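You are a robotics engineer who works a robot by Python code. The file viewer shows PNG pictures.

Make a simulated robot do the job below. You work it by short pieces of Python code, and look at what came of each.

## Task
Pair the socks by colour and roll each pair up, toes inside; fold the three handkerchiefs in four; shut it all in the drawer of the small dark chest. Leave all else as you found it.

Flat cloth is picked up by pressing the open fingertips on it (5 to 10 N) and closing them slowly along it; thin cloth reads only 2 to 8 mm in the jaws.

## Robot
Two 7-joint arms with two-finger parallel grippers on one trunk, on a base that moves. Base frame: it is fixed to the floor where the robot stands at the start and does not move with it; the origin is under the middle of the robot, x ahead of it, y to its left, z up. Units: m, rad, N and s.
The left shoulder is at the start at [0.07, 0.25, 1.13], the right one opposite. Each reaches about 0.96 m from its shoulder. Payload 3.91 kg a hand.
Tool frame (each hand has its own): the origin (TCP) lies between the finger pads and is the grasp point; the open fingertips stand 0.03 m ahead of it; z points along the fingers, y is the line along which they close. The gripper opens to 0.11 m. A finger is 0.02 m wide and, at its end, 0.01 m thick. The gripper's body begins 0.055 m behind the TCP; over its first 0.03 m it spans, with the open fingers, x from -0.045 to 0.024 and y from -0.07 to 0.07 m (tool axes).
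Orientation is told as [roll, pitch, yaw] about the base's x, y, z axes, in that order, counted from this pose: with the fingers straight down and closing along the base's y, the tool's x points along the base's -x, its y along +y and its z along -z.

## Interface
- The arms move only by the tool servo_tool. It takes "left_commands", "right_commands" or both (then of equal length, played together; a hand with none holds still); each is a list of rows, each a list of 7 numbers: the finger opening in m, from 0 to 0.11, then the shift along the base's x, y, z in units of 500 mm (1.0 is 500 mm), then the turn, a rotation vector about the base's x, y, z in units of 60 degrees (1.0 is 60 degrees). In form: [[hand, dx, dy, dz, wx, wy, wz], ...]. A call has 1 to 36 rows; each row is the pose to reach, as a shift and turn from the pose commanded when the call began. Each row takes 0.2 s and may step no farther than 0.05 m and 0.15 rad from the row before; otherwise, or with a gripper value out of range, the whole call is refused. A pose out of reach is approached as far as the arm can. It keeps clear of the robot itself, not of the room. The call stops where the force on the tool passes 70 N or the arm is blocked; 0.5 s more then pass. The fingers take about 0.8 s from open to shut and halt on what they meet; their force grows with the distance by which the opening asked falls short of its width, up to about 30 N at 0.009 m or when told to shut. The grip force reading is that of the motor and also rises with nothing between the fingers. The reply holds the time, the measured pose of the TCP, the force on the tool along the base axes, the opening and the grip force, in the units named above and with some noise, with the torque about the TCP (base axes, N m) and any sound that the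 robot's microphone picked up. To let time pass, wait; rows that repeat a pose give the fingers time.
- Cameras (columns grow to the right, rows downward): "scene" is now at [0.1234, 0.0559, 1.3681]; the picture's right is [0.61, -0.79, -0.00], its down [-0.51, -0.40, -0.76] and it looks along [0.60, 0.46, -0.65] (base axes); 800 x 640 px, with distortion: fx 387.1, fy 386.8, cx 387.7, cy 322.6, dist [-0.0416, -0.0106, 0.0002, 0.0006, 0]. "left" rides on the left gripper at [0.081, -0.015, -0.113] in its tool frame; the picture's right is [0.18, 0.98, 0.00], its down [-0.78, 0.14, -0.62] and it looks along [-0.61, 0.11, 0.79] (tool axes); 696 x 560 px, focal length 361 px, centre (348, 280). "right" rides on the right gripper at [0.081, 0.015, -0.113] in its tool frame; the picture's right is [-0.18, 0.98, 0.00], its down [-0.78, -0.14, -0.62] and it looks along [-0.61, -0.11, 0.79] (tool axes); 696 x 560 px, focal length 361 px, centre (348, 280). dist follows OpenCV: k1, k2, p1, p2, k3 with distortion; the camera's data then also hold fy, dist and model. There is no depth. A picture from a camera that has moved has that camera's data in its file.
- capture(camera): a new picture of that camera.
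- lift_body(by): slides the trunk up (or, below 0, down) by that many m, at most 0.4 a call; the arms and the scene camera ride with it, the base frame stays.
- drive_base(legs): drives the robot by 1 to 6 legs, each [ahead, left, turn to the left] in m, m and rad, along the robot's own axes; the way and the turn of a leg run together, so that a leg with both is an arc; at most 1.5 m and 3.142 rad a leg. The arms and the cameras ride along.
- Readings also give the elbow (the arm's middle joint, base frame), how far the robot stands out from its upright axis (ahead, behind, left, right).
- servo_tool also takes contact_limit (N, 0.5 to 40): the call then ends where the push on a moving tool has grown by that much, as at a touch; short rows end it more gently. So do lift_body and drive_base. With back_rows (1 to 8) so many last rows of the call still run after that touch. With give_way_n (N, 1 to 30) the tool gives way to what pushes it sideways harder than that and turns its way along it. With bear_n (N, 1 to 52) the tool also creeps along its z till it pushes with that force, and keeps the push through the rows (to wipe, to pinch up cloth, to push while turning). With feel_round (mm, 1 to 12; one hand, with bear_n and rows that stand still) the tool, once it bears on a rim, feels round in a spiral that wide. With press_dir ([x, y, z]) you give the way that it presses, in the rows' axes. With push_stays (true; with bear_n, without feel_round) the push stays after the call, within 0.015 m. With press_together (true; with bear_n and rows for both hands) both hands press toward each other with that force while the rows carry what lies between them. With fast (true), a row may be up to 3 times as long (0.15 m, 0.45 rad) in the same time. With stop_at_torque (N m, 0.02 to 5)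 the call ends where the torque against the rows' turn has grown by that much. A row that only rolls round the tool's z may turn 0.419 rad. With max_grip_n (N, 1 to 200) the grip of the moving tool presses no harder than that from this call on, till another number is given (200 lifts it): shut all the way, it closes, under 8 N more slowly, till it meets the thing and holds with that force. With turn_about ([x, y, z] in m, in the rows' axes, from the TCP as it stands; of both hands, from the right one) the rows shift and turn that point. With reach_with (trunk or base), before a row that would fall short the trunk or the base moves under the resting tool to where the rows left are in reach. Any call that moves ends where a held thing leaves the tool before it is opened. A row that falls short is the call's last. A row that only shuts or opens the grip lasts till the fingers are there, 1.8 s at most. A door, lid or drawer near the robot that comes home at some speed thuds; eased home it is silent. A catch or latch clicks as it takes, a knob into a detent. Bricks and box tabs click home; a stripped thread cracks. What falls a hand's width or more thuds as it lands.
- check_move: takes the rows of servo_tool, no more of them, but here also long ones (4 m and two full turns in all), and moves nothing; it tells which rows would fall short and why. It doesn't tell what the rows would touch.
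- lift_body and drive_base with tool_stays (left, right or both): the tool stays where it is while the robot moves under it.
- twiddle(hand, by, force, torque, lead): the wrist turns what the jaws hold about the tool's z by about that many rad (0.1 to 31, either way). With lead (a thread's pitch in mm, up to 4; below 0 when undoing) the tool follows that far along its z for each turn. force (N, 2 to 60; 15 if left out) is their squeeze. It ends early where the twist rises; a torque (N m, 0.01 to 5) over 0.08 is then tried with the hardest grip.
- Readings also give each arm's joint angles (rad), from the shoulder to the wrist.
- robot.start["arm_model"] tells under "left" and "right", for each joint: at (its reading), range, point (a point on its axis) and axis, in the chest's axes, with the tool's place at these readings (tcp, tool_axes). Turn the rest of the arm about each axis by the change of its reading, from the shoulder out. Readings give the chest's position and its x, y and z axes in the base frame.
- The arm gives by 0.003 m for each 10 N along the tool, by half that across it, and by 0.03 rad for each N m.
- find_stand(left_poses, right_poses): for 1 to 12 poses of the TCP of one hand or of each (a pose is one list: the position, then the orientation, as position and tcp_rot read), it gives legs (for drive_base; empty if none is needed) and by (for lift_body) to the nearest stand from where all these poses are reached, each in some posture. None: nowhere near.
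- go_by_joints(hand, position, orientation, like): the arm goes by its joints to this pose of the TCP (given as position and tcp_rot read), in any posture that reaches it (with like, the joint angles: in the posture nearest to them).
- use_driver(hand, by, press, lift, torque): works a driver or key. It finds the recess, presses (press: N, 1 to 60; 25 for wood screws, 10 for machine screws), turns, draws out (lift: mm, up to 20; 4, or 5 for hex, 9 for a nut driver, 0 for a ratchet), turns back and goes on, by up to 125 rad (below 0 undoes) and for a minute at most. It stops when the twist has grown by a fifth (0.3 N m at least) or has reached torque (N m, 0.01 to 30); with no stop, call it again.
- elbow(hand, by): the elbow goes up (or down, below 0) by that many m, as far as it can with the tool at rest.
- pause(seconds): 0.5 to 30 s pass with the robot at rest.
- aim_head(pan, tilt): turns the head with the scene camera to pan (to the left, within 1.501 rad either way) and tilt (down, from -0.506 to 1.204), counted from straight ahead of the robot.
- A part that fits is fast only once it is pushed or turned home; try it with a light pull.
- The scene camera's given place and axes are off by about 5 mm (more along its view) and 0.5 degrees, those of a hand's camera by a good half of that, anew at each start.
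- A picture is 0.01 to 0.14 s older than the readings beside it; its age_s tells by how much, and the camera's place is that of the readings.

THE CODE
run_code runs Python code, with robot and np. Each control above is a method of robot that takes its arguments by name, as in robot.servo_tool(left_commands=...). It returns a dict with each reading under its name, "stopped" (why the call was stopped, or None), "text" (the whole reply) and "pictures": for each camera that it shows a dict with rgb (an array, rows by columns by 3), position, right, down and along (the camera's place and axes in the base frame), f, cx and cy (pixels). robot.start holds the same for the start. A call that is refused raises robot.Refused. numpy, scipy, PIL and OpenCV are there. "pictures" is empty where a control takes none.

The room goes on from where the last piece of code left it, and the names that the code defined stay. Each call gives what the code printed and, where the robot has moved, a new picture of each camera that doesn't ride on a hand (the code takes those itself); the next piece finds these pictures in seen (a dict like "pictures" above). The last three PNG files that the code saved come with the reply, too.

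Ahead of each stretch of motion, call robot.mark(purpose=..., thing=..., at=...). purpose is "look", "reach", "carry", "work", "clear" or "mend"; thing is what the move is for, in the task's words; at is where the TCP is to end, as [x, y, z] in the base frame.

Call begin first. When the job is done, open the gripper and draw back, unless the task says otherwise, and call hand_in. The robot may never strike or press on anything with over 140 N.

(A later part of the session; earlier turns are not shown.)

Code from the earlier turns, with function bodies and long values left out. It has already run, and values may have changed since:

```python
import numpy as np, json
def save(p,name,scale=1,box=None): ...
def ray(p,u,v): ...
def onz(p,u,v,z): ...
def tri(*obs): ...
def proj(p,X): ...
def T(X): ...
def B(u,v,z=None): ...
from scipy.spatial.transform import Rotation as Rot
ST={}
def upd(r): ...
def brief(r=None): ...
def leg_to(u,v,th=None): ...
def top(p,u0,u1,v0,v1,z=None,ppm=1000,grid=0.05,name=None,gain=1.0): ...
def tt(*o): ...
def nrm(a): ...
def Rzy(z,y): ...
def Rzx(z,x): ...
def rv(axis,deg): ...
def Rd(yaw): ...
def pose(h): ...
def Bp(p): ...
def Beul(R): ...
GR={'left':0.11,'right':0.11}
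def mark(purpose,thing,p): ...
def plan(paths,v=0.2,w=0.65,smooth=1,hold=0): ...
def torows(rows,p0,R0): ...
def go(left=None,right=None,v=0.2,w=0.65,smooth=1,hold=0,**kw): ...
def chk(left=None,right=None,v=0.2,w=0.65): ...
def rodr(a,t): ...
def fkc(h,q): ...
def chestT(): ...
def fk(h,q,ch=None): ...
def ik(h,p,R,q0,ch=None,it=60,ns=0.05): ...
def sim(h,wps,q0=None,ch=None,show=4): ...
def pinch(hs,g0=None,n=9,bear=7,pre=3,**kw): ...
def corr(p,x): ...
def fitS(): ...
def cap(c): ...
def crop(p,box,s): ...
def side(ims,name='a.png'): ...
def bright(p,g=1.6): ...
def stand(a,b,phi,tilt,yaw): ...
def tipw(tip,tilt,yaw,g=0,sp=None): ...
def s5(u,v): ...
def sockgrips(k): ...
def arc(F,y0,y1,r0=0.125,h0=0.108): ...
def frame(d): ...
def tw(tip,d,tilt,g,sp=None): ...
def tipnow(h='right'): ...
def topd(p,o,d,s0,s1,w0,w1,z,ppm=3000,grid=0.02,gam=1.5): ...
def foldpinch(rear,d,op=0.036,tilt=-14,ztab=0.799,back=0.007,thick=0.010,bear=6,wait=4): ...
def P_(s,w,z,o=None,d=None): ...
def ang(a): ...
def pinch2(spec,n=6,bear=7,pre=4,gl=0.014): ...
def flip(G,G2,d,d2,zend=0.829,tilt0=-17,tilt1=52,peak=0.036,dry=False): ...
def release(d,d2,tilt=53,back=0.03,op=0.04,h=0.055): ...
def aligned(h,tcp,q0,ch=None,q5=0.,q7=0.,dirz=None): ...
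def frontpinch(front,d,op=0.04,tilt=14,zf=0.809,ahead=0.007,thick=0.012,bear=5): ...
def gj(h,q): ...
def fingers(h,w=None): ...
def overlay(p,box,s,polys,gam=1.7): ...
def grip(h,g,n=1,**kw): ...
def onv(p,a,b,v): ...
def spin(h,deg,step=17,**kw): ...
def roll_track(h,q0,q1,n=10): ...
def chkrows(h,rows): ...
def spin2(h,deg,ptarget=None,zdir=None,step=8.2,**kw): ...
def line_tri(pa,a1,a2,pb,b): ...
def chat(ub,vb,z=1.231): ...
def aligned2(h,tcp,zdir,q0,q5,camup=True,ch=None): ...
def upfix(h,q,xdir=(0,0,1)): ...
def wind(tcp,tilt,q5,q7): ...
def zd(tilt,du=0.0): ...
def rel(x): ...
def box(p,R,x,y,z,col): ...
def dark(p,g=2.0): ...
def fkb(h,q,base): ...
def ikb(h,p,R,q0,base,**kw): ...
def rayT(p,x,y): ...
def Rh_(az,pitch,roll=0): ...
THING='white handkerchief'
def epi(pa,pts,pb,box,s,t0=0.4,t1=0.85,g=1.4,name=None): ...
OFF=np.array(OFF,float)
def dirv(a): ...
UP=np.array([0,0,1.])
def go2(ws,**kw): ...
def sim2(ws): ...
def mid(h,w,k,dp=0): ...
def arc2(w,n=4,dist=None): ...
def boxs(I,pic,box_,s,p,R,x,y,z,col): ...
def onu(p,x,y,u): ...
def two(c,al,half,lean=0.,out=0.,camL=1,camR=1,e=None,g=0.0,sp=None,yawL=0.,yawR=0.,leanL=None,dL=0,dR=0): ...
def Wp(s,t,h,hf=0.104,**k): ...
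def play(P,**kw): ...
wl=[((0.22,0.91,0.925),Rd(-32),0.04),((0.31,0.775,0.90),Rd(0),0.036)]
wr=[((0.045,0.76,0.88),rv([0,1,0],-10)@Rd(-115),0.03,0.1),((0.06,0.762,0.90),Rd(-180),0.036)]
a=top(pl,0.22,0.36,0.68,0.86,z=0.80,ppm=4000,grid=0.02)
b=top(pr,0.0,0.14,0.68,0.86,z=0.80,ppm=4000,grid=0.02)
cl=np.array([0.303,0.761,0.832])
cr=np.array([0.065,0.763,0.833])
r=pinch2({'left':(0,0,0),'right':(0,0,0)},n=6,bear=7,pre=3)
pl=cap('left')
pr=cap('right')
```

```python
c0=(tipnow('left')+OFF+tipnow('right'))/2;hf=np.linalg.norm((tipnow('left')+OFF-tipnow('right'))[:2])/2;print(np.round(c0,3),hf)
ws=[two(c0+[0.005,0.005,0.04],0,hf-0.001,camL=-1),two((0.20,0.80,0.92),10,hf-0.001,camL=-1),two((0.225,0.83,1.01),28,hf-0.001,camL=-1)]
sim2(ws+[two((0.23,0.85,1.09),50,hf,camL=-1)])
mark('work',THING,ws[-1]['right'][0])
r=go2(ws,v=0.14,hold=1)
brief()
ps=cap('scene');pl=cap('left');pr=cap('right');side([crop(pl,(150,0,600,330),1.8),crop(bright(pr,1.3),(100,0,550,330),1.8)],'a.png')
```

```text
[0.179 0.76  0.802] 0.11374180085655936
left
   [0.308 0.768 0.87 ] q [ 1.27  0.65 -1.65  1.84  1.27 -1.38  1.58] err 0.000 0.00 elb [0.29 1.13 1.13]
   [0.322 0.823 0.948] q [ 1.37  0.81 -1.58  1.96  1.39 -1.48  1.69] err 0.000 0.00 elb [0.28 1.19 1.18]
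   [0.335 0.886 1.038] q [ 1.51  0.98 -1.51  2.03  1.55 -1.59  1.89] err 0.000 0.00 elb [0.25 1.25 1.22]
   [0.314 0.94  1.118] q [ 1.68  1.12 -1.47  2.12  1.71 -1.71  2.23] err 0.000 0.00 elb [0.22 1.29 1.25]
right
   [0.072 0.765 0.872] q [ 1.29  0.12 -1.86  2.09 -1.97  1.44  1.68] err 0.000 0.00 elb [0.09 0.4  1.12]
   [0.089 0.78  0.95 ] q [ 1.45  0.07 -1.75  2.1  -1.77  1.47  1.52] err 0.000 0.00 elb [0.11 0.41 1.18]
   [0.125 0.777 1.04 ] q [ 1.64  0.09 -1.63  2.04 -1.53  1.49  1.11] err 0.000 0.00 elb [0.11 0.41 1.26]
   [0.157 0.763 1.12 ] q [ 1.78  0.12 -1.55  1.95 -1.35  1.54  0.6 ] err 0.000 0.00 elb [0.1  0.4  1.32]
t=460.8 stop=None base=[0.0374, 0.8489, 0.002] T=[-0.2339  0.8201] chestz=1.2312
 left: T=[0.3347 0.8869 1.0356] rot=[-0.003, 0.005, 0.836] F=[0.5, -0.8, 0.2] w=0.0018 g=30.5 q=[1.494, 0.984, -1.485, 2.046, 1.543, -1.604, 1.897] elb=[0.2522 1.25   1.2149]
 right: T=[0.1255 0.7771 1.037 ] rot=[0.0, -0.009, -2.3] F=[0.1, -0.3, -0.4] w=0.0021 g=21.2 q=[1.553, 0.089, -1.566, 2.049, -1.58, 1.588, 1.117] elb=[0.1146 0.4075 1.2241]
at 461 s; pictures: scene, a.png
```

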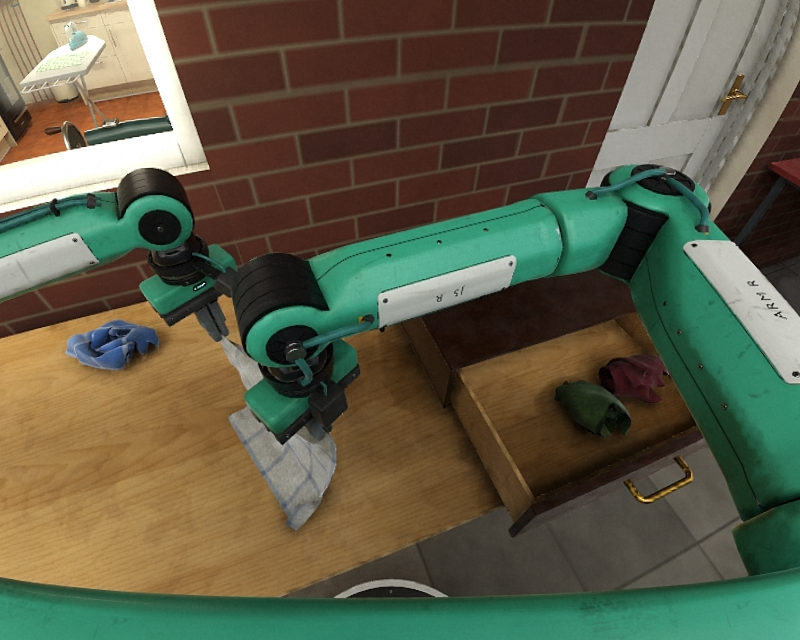

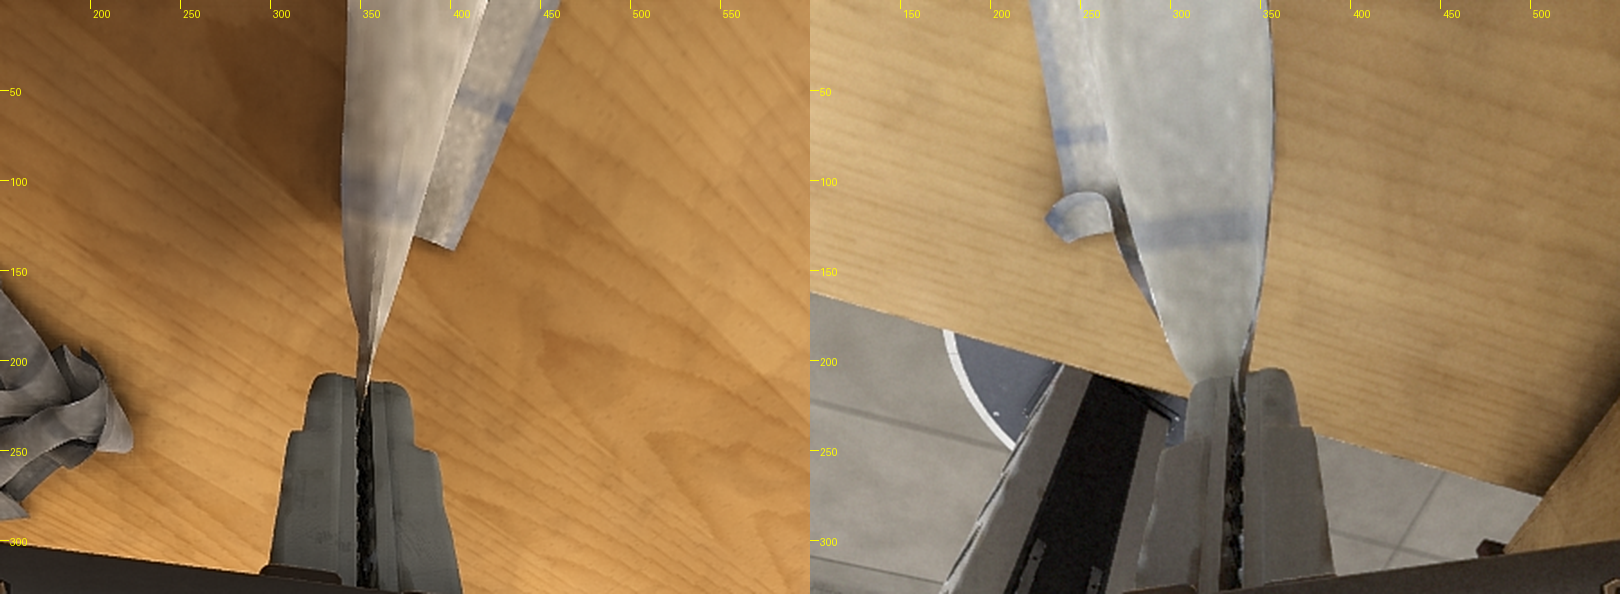

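```python
al=58;e1=dirv(al-90);a1=dirv(al);Pb=np.array([0.19,0.87,0.798]);hf=0.113
ws=[two((0.22,0.85,1.07),45,hf,camL=-1),two(Pb+0.0*e1+0.285*UP,al,hf,camL=-1)]
r=go2(ws,v=0.14,hold=2)
brief()
ps=cap('scene');pl=cap('left');pr=cap('right');side([crop(bright(pr,1.3),(200,0,450,260),3.4),crop(bright(ps,1.3),(140,280,380,520),3.7)],'a.png')
```

```text
t=463.2 stop=None base=[0.0374, 0.8489, 0.0] T=[-0.2339  0.8201] chestz=1.2283
 left: T=[0.2608 0.9685 1.111 ] rot=[0.003, 0.0, 1.365] F=[0.6, -0.8, 0.0] w=0.0018 g=30.0 q=[1.66, 1.237, -1.428, 2.3, 1.744, -1.721, 2.443] elb=[0.1867 1.3272 1.2452]
 right: T=[0.1305 0.7741 1.1132] rot=[0.002, -0.004, -1.78] F=[0.0, 0.0, -0.3] w=0.0021 g=20.6 q=[1.648, 0.093, -1.421, 2.025, -1.436, 1.681, 0.583] elb=[0.1135 0.4069 1.2631]
at 465 s; pictures: scene, a.png
```

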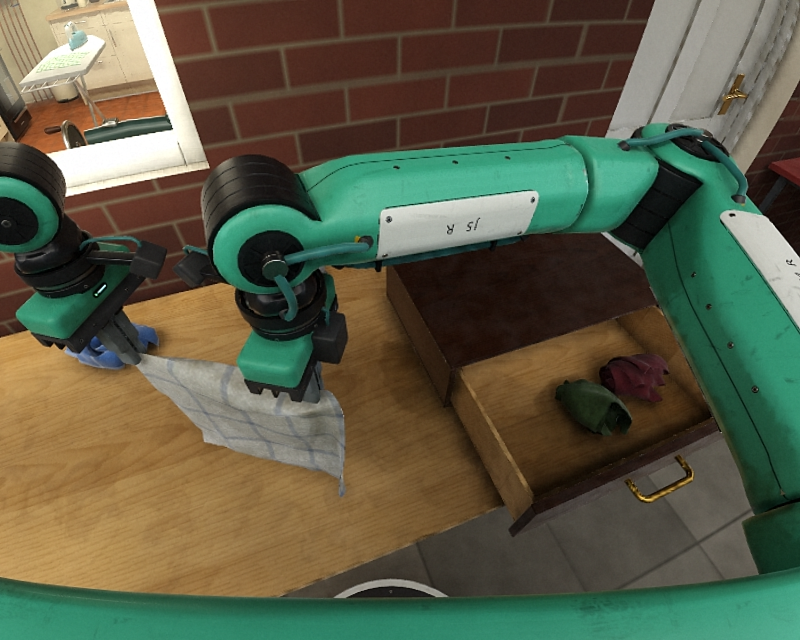

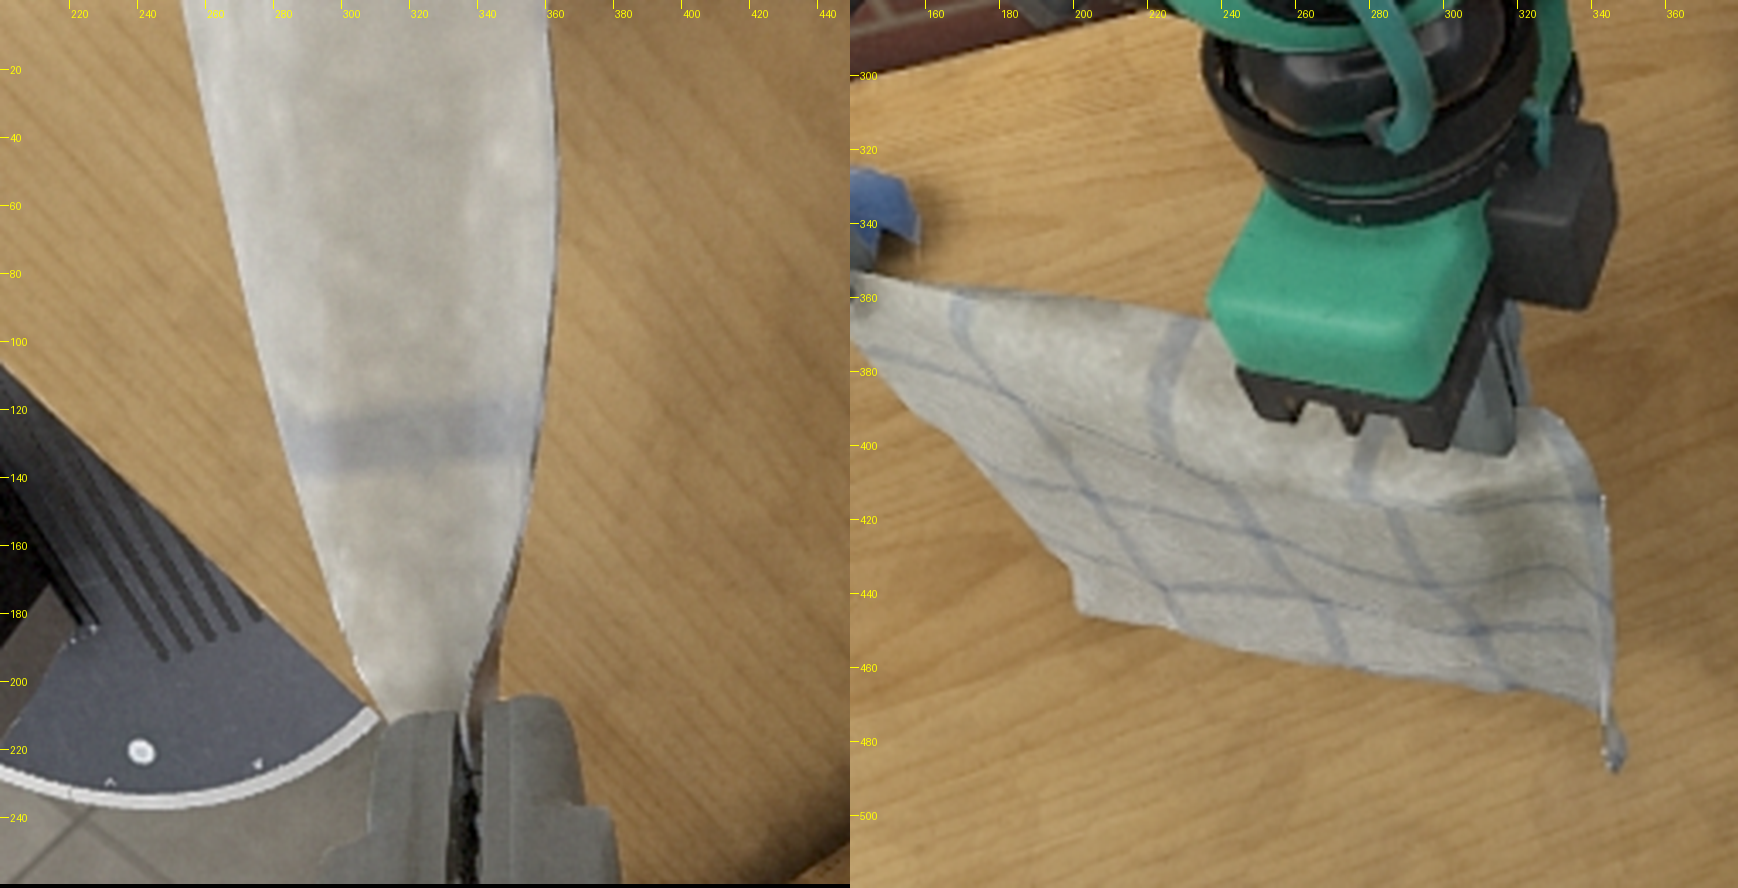

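```python
def Wq(s,h,t=0,**k): return two(Pb+s*e1+t*a1+h*UP,al,hf,**{'camL':-1,**k})
ws=[Wq(0.005,0.26),Wq(0.065,0.205),Wq(0.16,0.118)]
mark('work',THING,ws[-1]['right'][0])
r=go2(ws,v=0.11,hold=1)
brief()
ps=cap('scene');pl=cap('left');pr=cap('right');side([crop(bright(pr,1.3),(0,0,400,300),2.4),crop(bright(ps,1.3),(170,320,390,520),4)],'a.png')
```

```text
t=468.5 stop=None base=[0.0374, 0.8489, 0.002] T=[-0.2339  0.8201] chestz=1.2307
 left: T=[0.3959 0.8839 0.9436] rot=[-0.004, -0.002, 1.367] F=[0.5, -0.6, 0.1] w=0.0018 g=30.0 q=[1.381, 0.92, -1.569, 1.827, 1.414, -1.454, 2.285] elb=[0.2624 1.2292 1.182 ]
 right: T=[0.2653 0.6893 0.9448] rot=[-0.002, 0.006, -1.775] F=[0.3, -0.3, 0.0] w=0.0021 g=20.8 q=[1.426, 0.218, -1.644, 1.7, -1.73, 1.48, 0.126] elb=[0.0885 0.3626 1.1719]
at 469 s; pictures: scene, a.png
```

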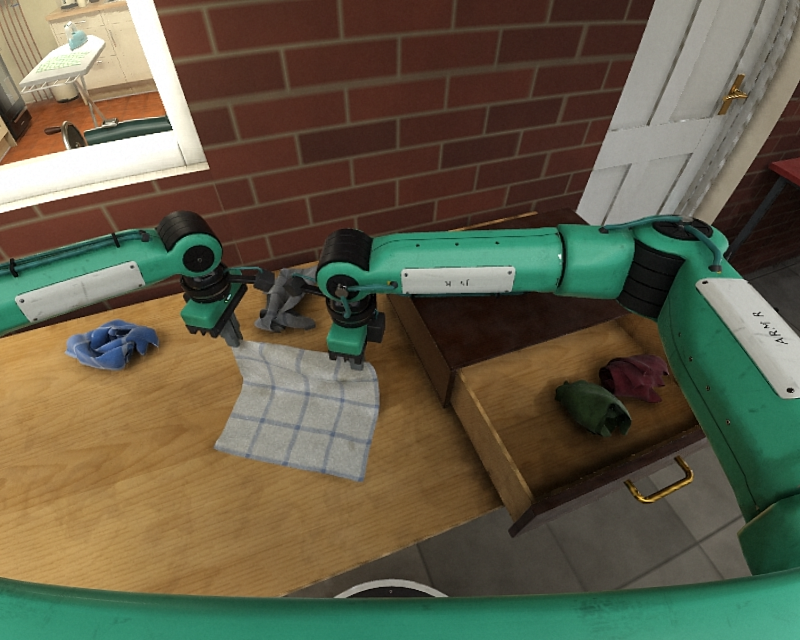

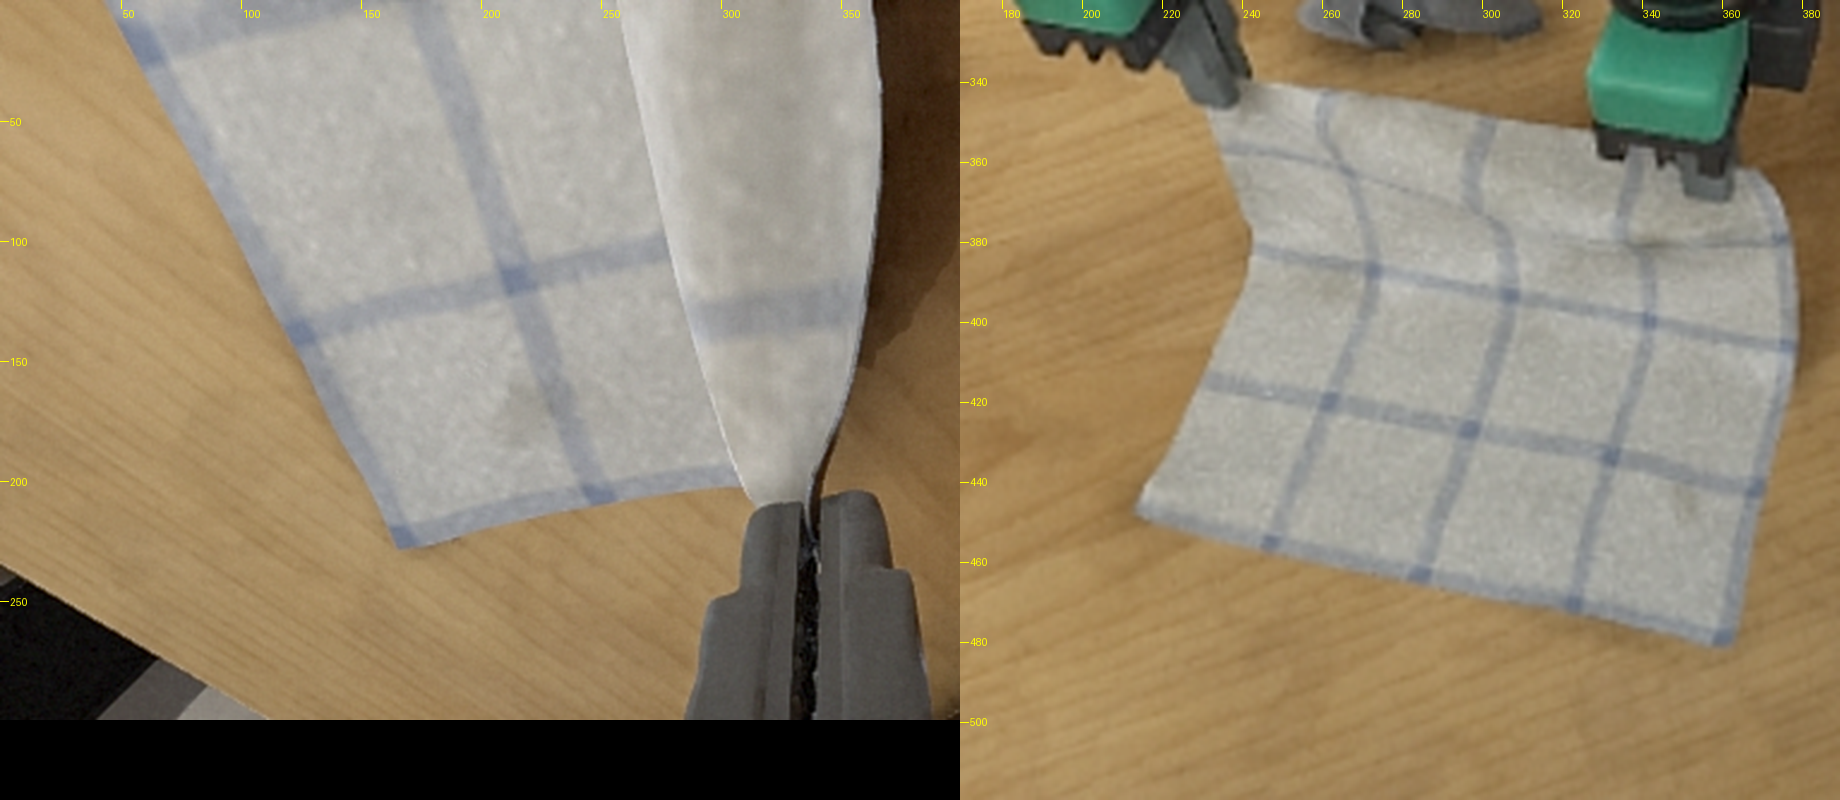

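```python
Ar=T(onz(pr,165,227,0.80));As=T(onz(ps,362.5,481.5,0.80));Ds=T(onz(ps,213.5,448.5,0.802))
print('A right cam',np.round(Ar,4),'scene',np.round(As,4),'D scene',np.round(Ds,4),np.linalg.norm(Ds-As))
for nm,(x,y) in dict(e1=(322,471),e2=(284,463),e3=(247,455),m1=(341,400),m3=(273,387)).items():
    X=T(onz(ps,x,y,0.80));print(nm,np.round([(X-Pb)@e1,(X-Pb)@a1],4))
for X in(Ar,As,Ds,tipnow('right'),tipnow('left')+OFF): print(np.round([(X-Pb)@e1,(X-Pb)@a1],4))
save(pl,'a.png')
```

```text
A right cam [0.1138 0.741  0.8   ] scene [0.1205 0.7394 0.8   ] D scene [0.2666 0.9678 0.802 ] 0.2711226326939192
e1 [ 0.014  -0.0764]
e2 [ 0.0144 -0.0081]
e3 [0.0148 0.0607]
m1 [ 0.1519 -0.0715]
m3 [0.1542 0.0681]
[ 0.0038 -0.1498]
[ 0.0102 -0.1476]
[0.0131 0.1235]
[ 0.1595 -0.1132]
[0.16   0.1128]
at 469 s; pictures: a.png
```

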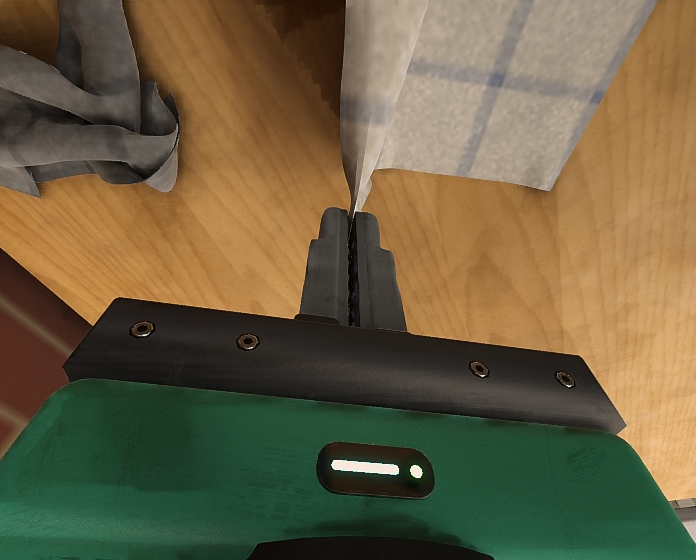

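```python
Dl=T(onz(pl,551,190,0.801))+OFF;sD,tD=(Dl-Pb)@e1,(Dl-Pb)@a1;print(round(sD,4),round(tD,4))
sA,tA=0.0038,-0.1498
tsh=((tD-0.014-hf)+(tA+0.031+hf))/2;print('shift',round(tsh,4))
def foldpath(sL,sR,gL,gR,Lc,tsh,lean=-30,angs=(110,135,158),hend=0.007):
    """sL,sR: bottom hem at each hand; gL,gR: grip depths"""
    ws=[]
    for A_ in list(angs)+[180]:
        k=(A_-80)/100;pos={}
        for h,s0,g in(('left',sL,gL),('right',sR,gR)):
            rad=Lc/2-g-0.003;sc=s0+Lc/2-0.003
            pos[h]=(sc+rad*np.cos(np.radians(A_)),max(hend,rad*np.sin(np.radians(A_))+0.004))
        w=two(Pb+tsh*min(1,1.5*k)*a1,al,hf,camL=-1,lean=lean*k,dL=pos['left'][0]*e1+pos['left'][1]*UP,dR=pos['right'][0]*e1+pos['right'][1]*UP)
        ws.append(w)
    return ws
ws=foldpath(sD,sA,0.024,0.014,0.27,tsh);sim2(ws)
mark('work',THING,ws[-1]['right'][0])
r=go2(ws,v=0.10,hold=1)
brief()
ps=cap('scene');pl=cap('left');pr=cap('right');side([crop(pl,(150,0,600,330),1.8),crop(bright(pr,1.3),(100,0,550,330),1.8)],'a.png')
```

```text
0.0043 0.1171
shift -0.0079
left
   [0.339 0.916 0.931] q [ 1.3   1.09 -1.57  2.09  1.22 -1.32  2.41] err 0.000 0.00 elb [0.22 1.29 1.18]
   [0.301 0.936 0.905] q [ 1.17  1.2  -1.57  2.25  0.98 -1.19  2.51] err 0.000 0.00 elb [0.19 1.32 1.17]
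   [0.277 0.949 0.868] q [ 0.99  1.26 -1.57  2.3   0.69 -1.06  2.63] err 0.000 0.00 elb [0.16 1.34 1.15]
   [0.267 0.955 0.829] q [ 0.79  1.26 -1.52  2.28  0.39 -0.95  2.75] err 0.000 0.00 elb [0.14 1.35 1.13]
right
   [0.205 0.723 0.943] q [ 1.47  0.16 -1.74  1.91 -1.87  1.49  0.42] err 0.000 0.00 elb [0.1  0.38 1.19]
   [0.164 0.745 0.914] q [ 1.47  0.07 -1.87  2.   -2.03  1.51  0.64] err 0.000 0.00 elb [0.12 0.41 1.18]
   [0.138 0.76  0.874] q [ 1.44 -0.03 -2.    2.02 -2.18  1.55  0.81] err 0.000 0.00 elb [0.13 0.45 1.17]
   [0.128 0.766 0.831] q [ 1.38 -0.12 -2.12  1.97 -2.31  1.59  0.93] err 0.000 0.00 elb [0.13 0.49 1.14]
t=471.6 stop=None base=[0.0374, 0.8489, 0.002] T=[-0.2339  0.8201] chestz=1.2308
 left: T=[0.2665 0.9554 0.8319] rot=[-0.526, 0.003, 1.365] F=[0.4, 0.0, 8.6] w=0.0018 g=30.5 q=[0.946, 1.264, -1.696, 2.295, 0.375, -0.942, 2.808] elb=[0.1533 1.3439 1.1467]
 right: T=[0.1283 0.7657 0.8318] rot=[0.525, -0.002, -1.778] F=[-0.2, 0.4, 0.2] w=0.0021 g=21.2 q=[1.292, -0.066, -2.054, 1.977, -2.382, 1.674, 0.852] elb=[0.1168 0.4707 1.1121]
at 472 s; pictures: scene, a.png
```

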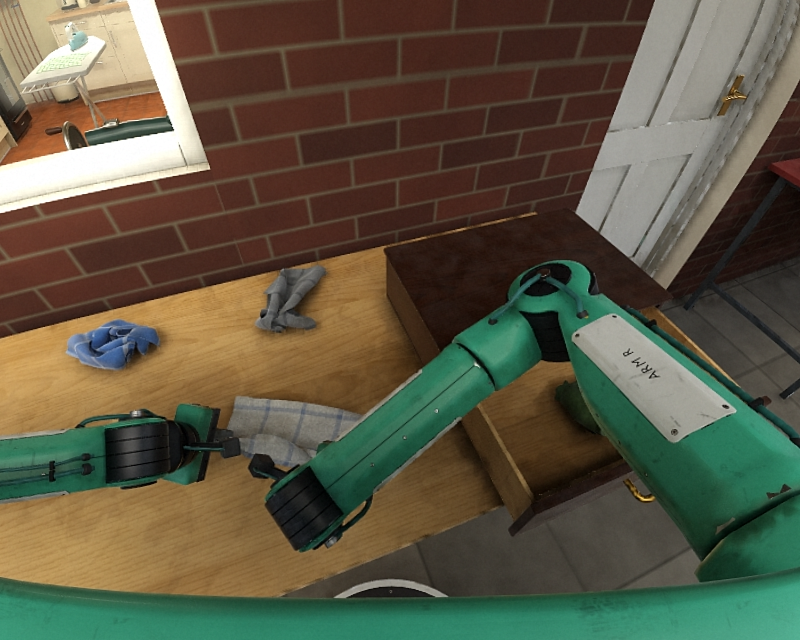

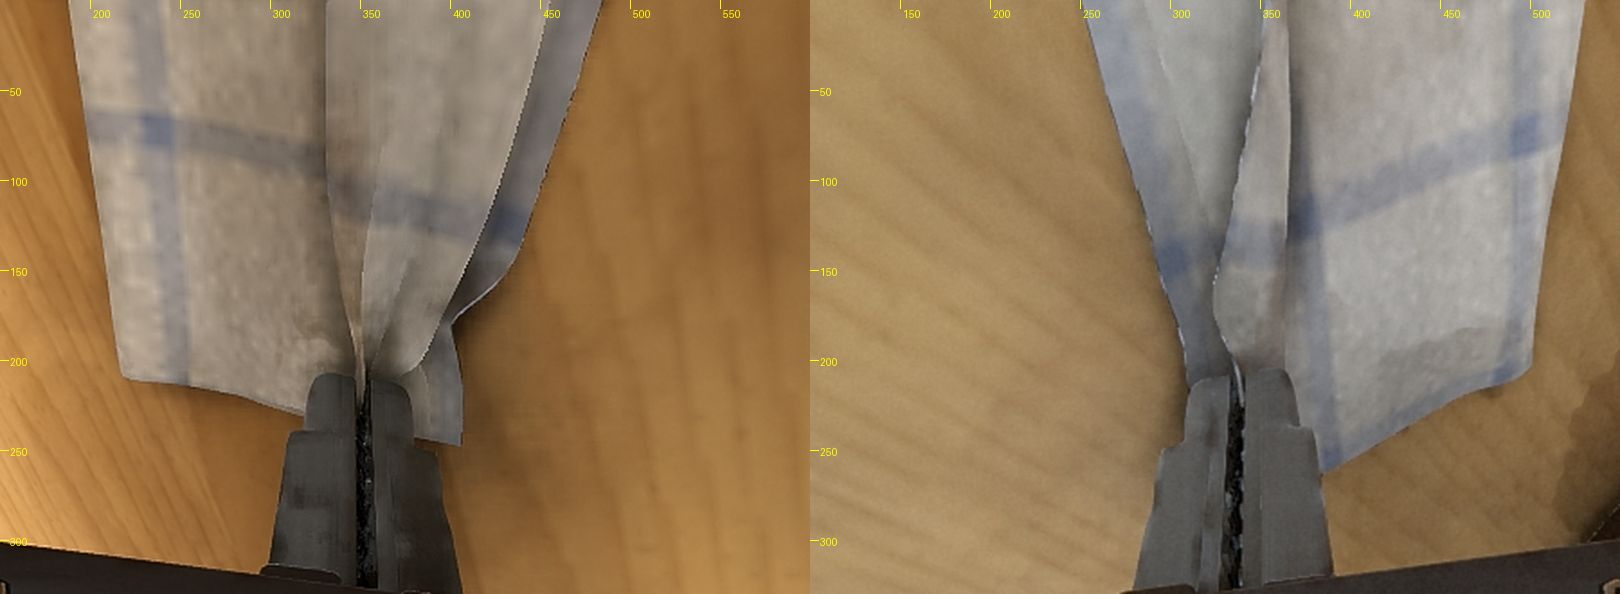

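```python
def rel2(g=0.028):
    W=[{},{},{}]
    for h in('left','right'):
        p,R=pose(h)
        W[0][h]=(p+0.005*UP,R,0.0,0.03);W[1][h]=(p+0.014*UP-0.002*R[:,2],R,g,0.025);W[2][h]=(p+0.016*UP-0.04*R[:,2],R,g+0.004,0.1)
    return W
tm=-0.016;c2=Pb+0.072*e1+tm*a1
hov=two(c2+0.07*UP,al+90,0.055,out=13,camR=-1,g=0.045)
midw=two(Pb+0.04*e1+tm*a1+0.08*UP,al+45,0.095,camL=-1,yawL=-90,yawR=-90,lean=-8,e=e1,g=0.04)
W=rel2()
ws=W+[midw,hov];sim2(ws);r=chk(left=[w['left'] for w in ws],right=[w['right'] for w in ws])
```

```text
left
   [0.267 0.955 0.837] q [ 0.91  1.27 -1.64  2.29  0.4  -0.95  2.78] err 0.000 0.00 elb [0.15 1.35 1.15]
   [0.266 0.956 0.848] q [ 0.88  1.28 -1.59  2.32  0.43 -0.96  2.75] err 0.000 0.00 elb [0.14 1.35 1.15]
   [0.25  0.966 0.882] q [ 0.88  1.36 -1.53  2.42  0.48 -1.    2.73] err 0.000 0.00 elb [0.13 1.37 1.17]
   [0.201 0.933 0.906] q [ 1.03  1.16 -1.49  2.43  0.99 -1.4   1.88] err 0.000 0.00 elb [0.19 1.31 1.14]
   [0.201 0.854 0.895] q [ 1.1   0.92 -1.59  2.37  0.87 -1.44  1.29] err 0.000 0.00 elb [0.24 1.24 1.11]
right
   [0.128 0.766 0.837] q [ 1.32 -0.08 -2.06  1.97 -2.36  1.66  0.86] err 0.000 0.00 elb [0.12 0.47 1.12]
   [0.127 0.766 0.848] q [ 1.35 -0.08 -2.06  1.99 -2.33  1.66  0.87] err 0.000 0.00 elb [0.12 0.48 1.13]
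   [0.111 0.776 0.882] q [ 1.4  -0.12 -2.01  2.06 -2.25  1.71  0.92] err 0.000 0.00 elb [0.13 0.49 1.16]
   [0.233 0.745 0.908] q [ 1.4   0.09 -1.76  1.75 -1.91  1.45  1.13] err 0.000 0.00 elb [0.11 0.41 1.16]
   [0.295 0.786 0.897] q [ 1.32 -0.04 -1.64  1.3  -1.57  1.45  1.54] err 0.000 0.00 elb [0.12 0.46 1.13]
19 rows: every row is in reach
at 472 s; pictures: scene
```

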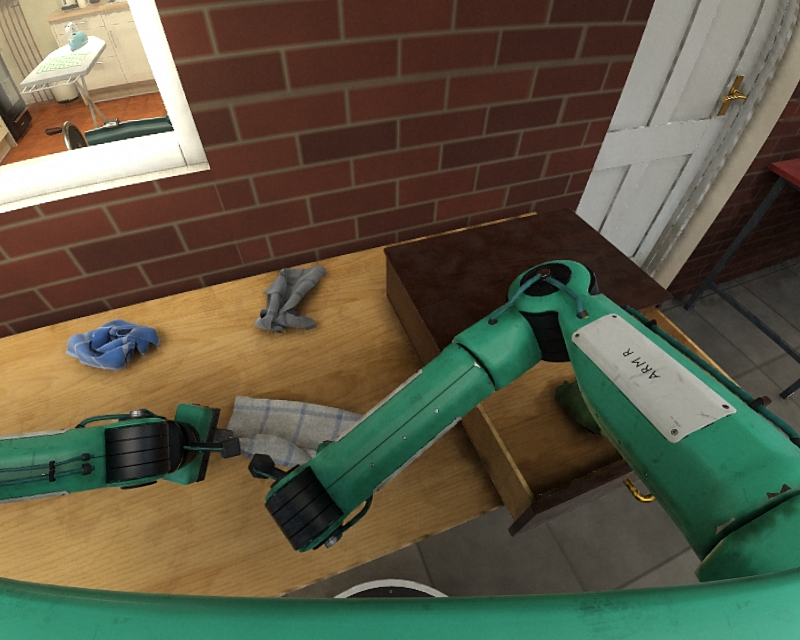

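```python
mark('clear',THING,midw['right'][0])
r=go2(W+[midw],v=0.15,w=0.65)
ps=cap('scene');pl=cap('left');pr=cap('right');S_a,L_a,R_a=ps,pl,pr
o=(Pb+tm*a1)
side([topd(ps,o,a1,-0.17,0.17,-0.18,0.04,0.803,ppm=2400,gam=1.2)],'a.png')
side([crop(pl,(0,0,696,330),1.2),crop(pr,(0,0,696,330),1.2)],'b.png');brief()
```

```text
t=474.7 stop=None base=[0.0374, 0.8489, 0.002] T=[-0.2339  0.8201] chestz=1.2315
 left: T=[0.2019 0.9331 0.9032] rot=[-0.098, -0.105, 0.581] F=[0.6, -0.8, -0.2] w=0.0399 g=0.1 q=[1.255, 1.155, -1.747, 2.442, 0.986, -1.325, 1.95] elb=[0.2007 1.3072 1.173 ]
 right: T=[0.233  0.7451 0.9075] rot=[0.099, 0.098, -2.559] F=[0.0, -0.2, -0.4] w=0.0387 g=0.0 q=[1.25, 0.112, -1.602, 1.768, -2.035, 1.609, 1.08] elb=[0.0919 0.4063 1.105 ]
at 475 s; pictures: scene, a.png, b.png
```

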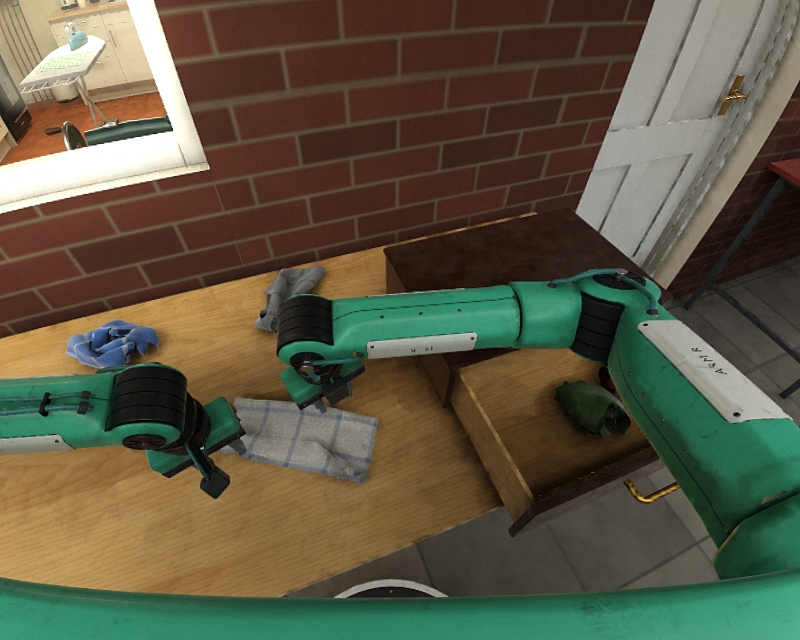

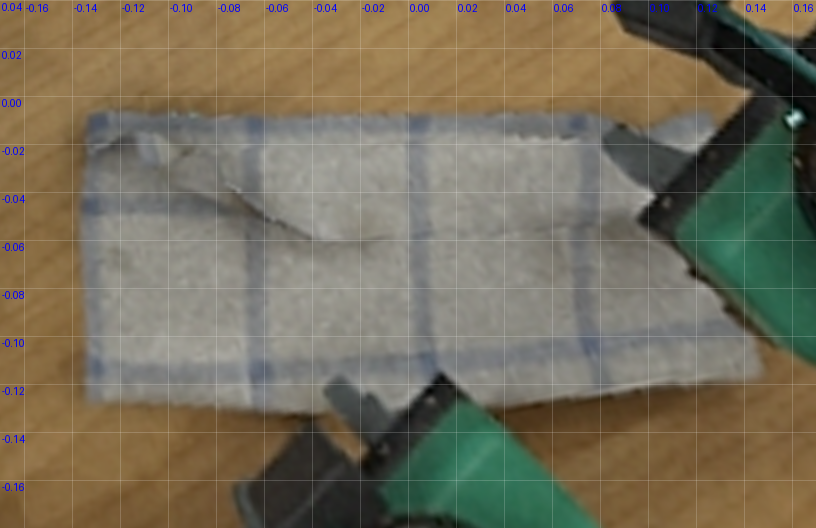

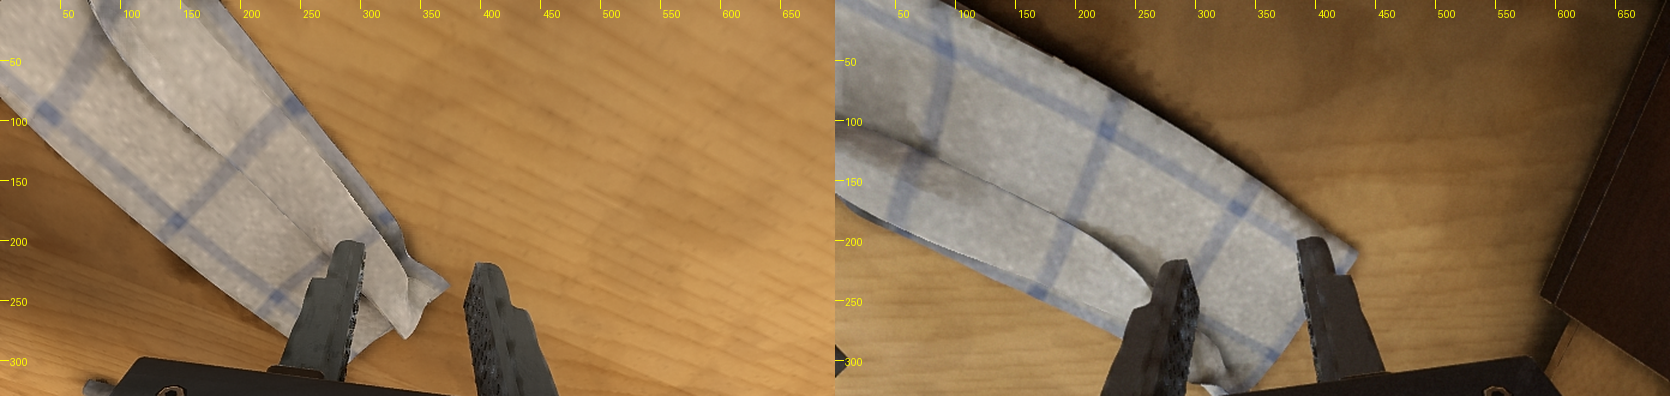

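```python
side([crop(bright(ps,1.3),(225,385,390,490),8)],'a.png')
side([crop(bright(pl,1.0),(60,0,400,300),2.6),crop(bright(pr,1.2),(0,80,360,330),2.6)],'b.png')
```

```text
at 475 s; pictures: a.png, b.png
```

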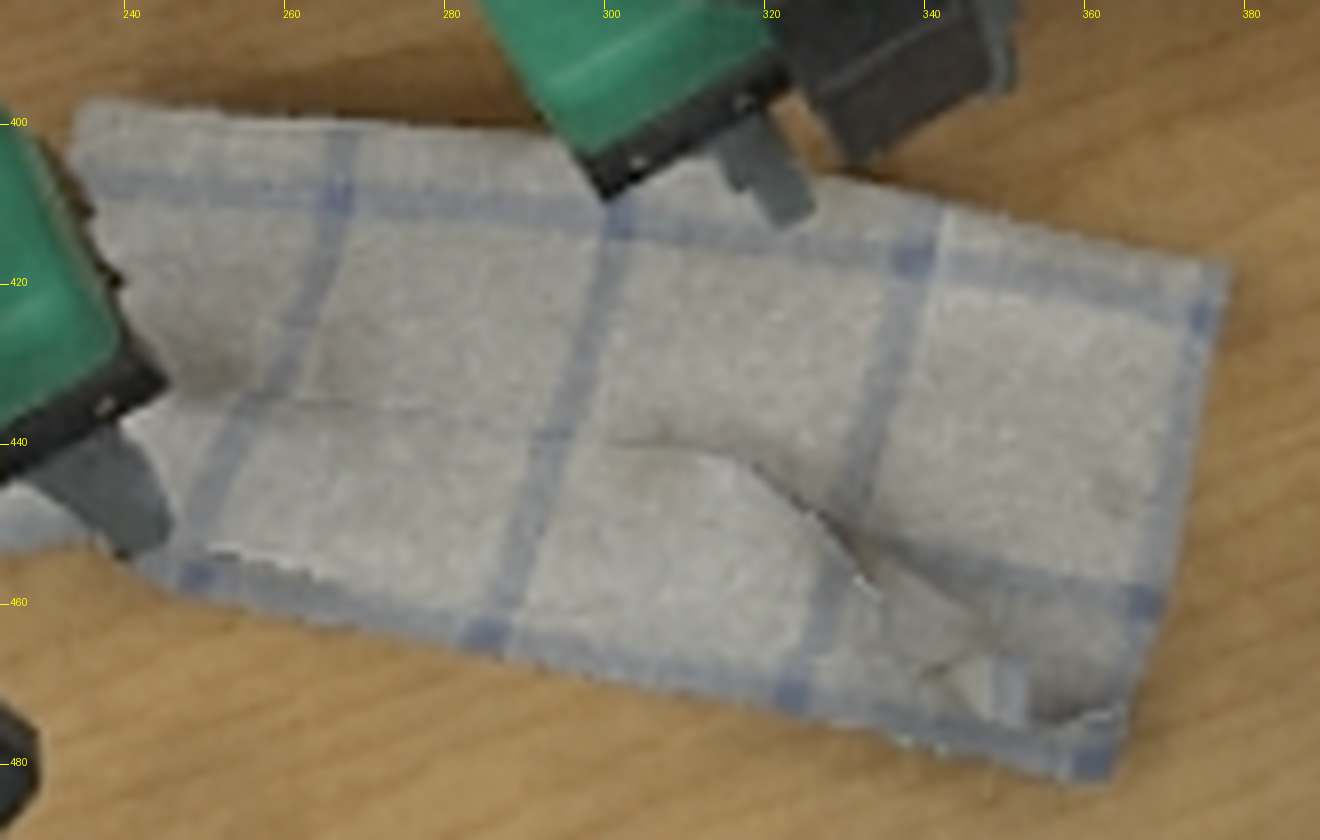

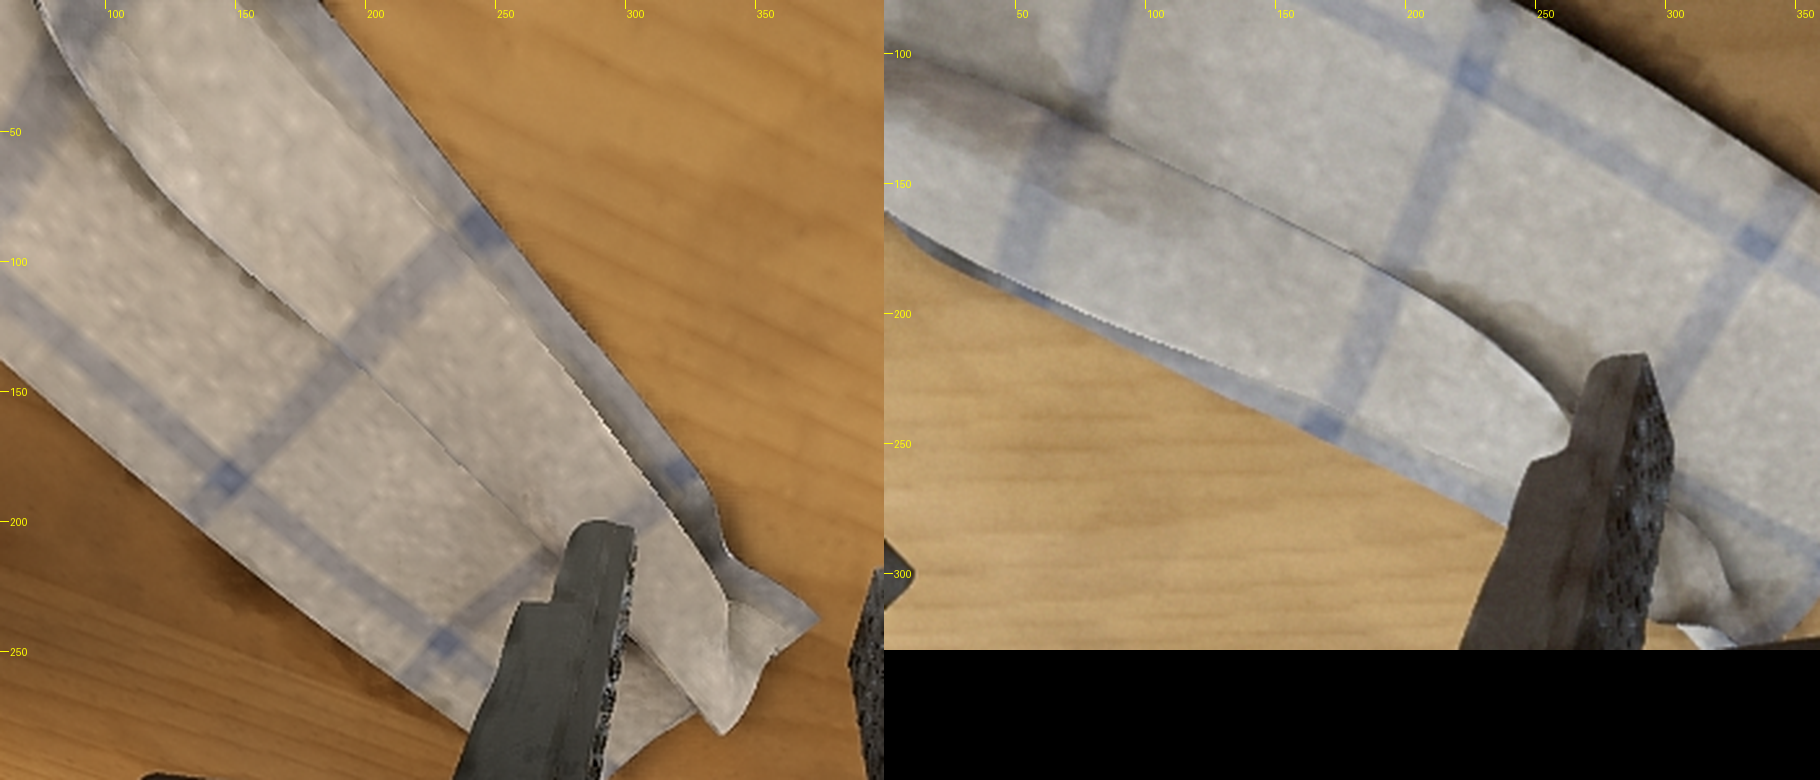

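```python
O=Pb+(tm+0.018)*a1
def pinstroke(sL,sR,hL,hR,g=0.07,lean=22):
    W={}
    for h,s,hh,sg in(('left',sL,hL,-1),('right',sR,hR,1)):
        R=rv(np.cross(UP,sg*e1),lean)@Rzx(-UP,sg*e1)
        tip=O+s*e1+hh*UP-(OFF if h=='left' else 0)-0.008*R[:,0]     # the leaning edge of the fingertip touches
        W[h]=(tip-0.03*R[:,2],R,g)
    return W
w0=pinstroke(0.03,0.12,0.045,0.045);w1=pinstroke(0.044,0.106,0.010,0.010)
sim2([w0,w1,pinstroke(-0.04,0.106,0.004,0.004)])
r=chk(left=[w0['left'],w1['left']],right=[w0['right'],w1['right']])
```

```text
left
   [0.224 0.861 0.872] q [ 1.16  0.97 -1.77  2.36  0.63 -1.27  1.36] err 0.000 0.00 elb [0.24 1.25 1.13]
   [0.236 0.853 0.837] q [ 1.1   0.93 -1.78  2.26  0.58 -1.22  1.35] err 0.000 0.00 elb [0.24 1.24 1.11]
   [0.164 0.898 0.831] q [ 0.94  1.03 -1.78  2.43  0.38 -1.28  1.41] err 0.000 0.00 elb [0.2  1.28 1.1 ]
right
   [0.296 0.806 0.874] q [ 1.21 -0.11 -1.55  1.14 -1.54  1.52  1.44] err 0.000 0.00 elb [0.11 0.49 1.09]
   [0.284 0.813 0.839] q [ 1.17 -0.11 -1.59  1.13 -1.56  1.47  1.43] err 0.000 0.00 elb [0.11 0.5  1.08]
   [0.284 0.813 0.833] q [ 1.17 -0.12 -1.61  1.12 -1.56  1.46  1.42] err 0.000 0.00 elb [0.11 0.5  1.08]
9 rows: every row is in reach
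at 475 s; pictures: scene
```

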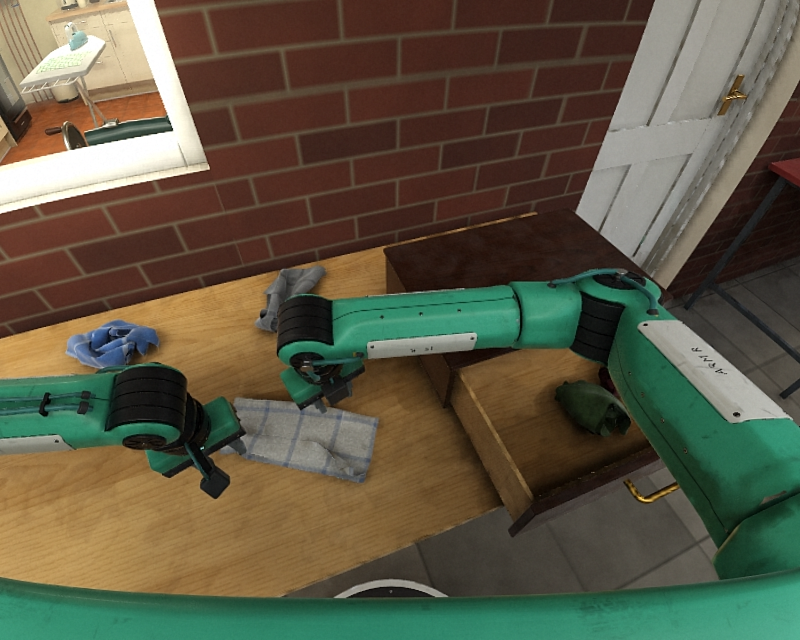

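```python
mark('mend',THING,w1['left'][0])
r=go2([w0,{h:w1[h]+(0.07,) for h in w1}],v=0.13,hold=1)
brief()
ps=cap('scene');pl=cap('left');pr=cap('right')
side([crop(bright(pl,1.1),(0,40,696,330),2)],'a.png');side([crop(bright(pr,1.2),(0,40,696,330),2)],'b.png')
```

```text
t=477.5 stop=None base=[0.0374, 0.8489, 0.002] T=[-0.2339  0.8201] chestz=1.2315
 left: T=[0.2353 0.853  0.8366] rot=[0.004, -0.382, -0.204] F=[0.4, -0.1, 0.0] w=0.0687 g=0.0 q=[1.213, 0.909, -1.902, 2.272, 0.583, -1.196, 1.424] elb=[0.2505 1.2313 1.1343]
 right: T=[0.2839 0.8139 0.8384] rot=[0.0, -0.38, 2.942] F=[0.2, -0.5, 0.2] w=0.0687 g=0.1 q=[1.054, -0.113, -1.421, 1.15, -1.747, 1.592, 1.429] elb=[0.0911 0.5025 1.0391]
at 478 s; pictures: scene, a.png, b.png
```

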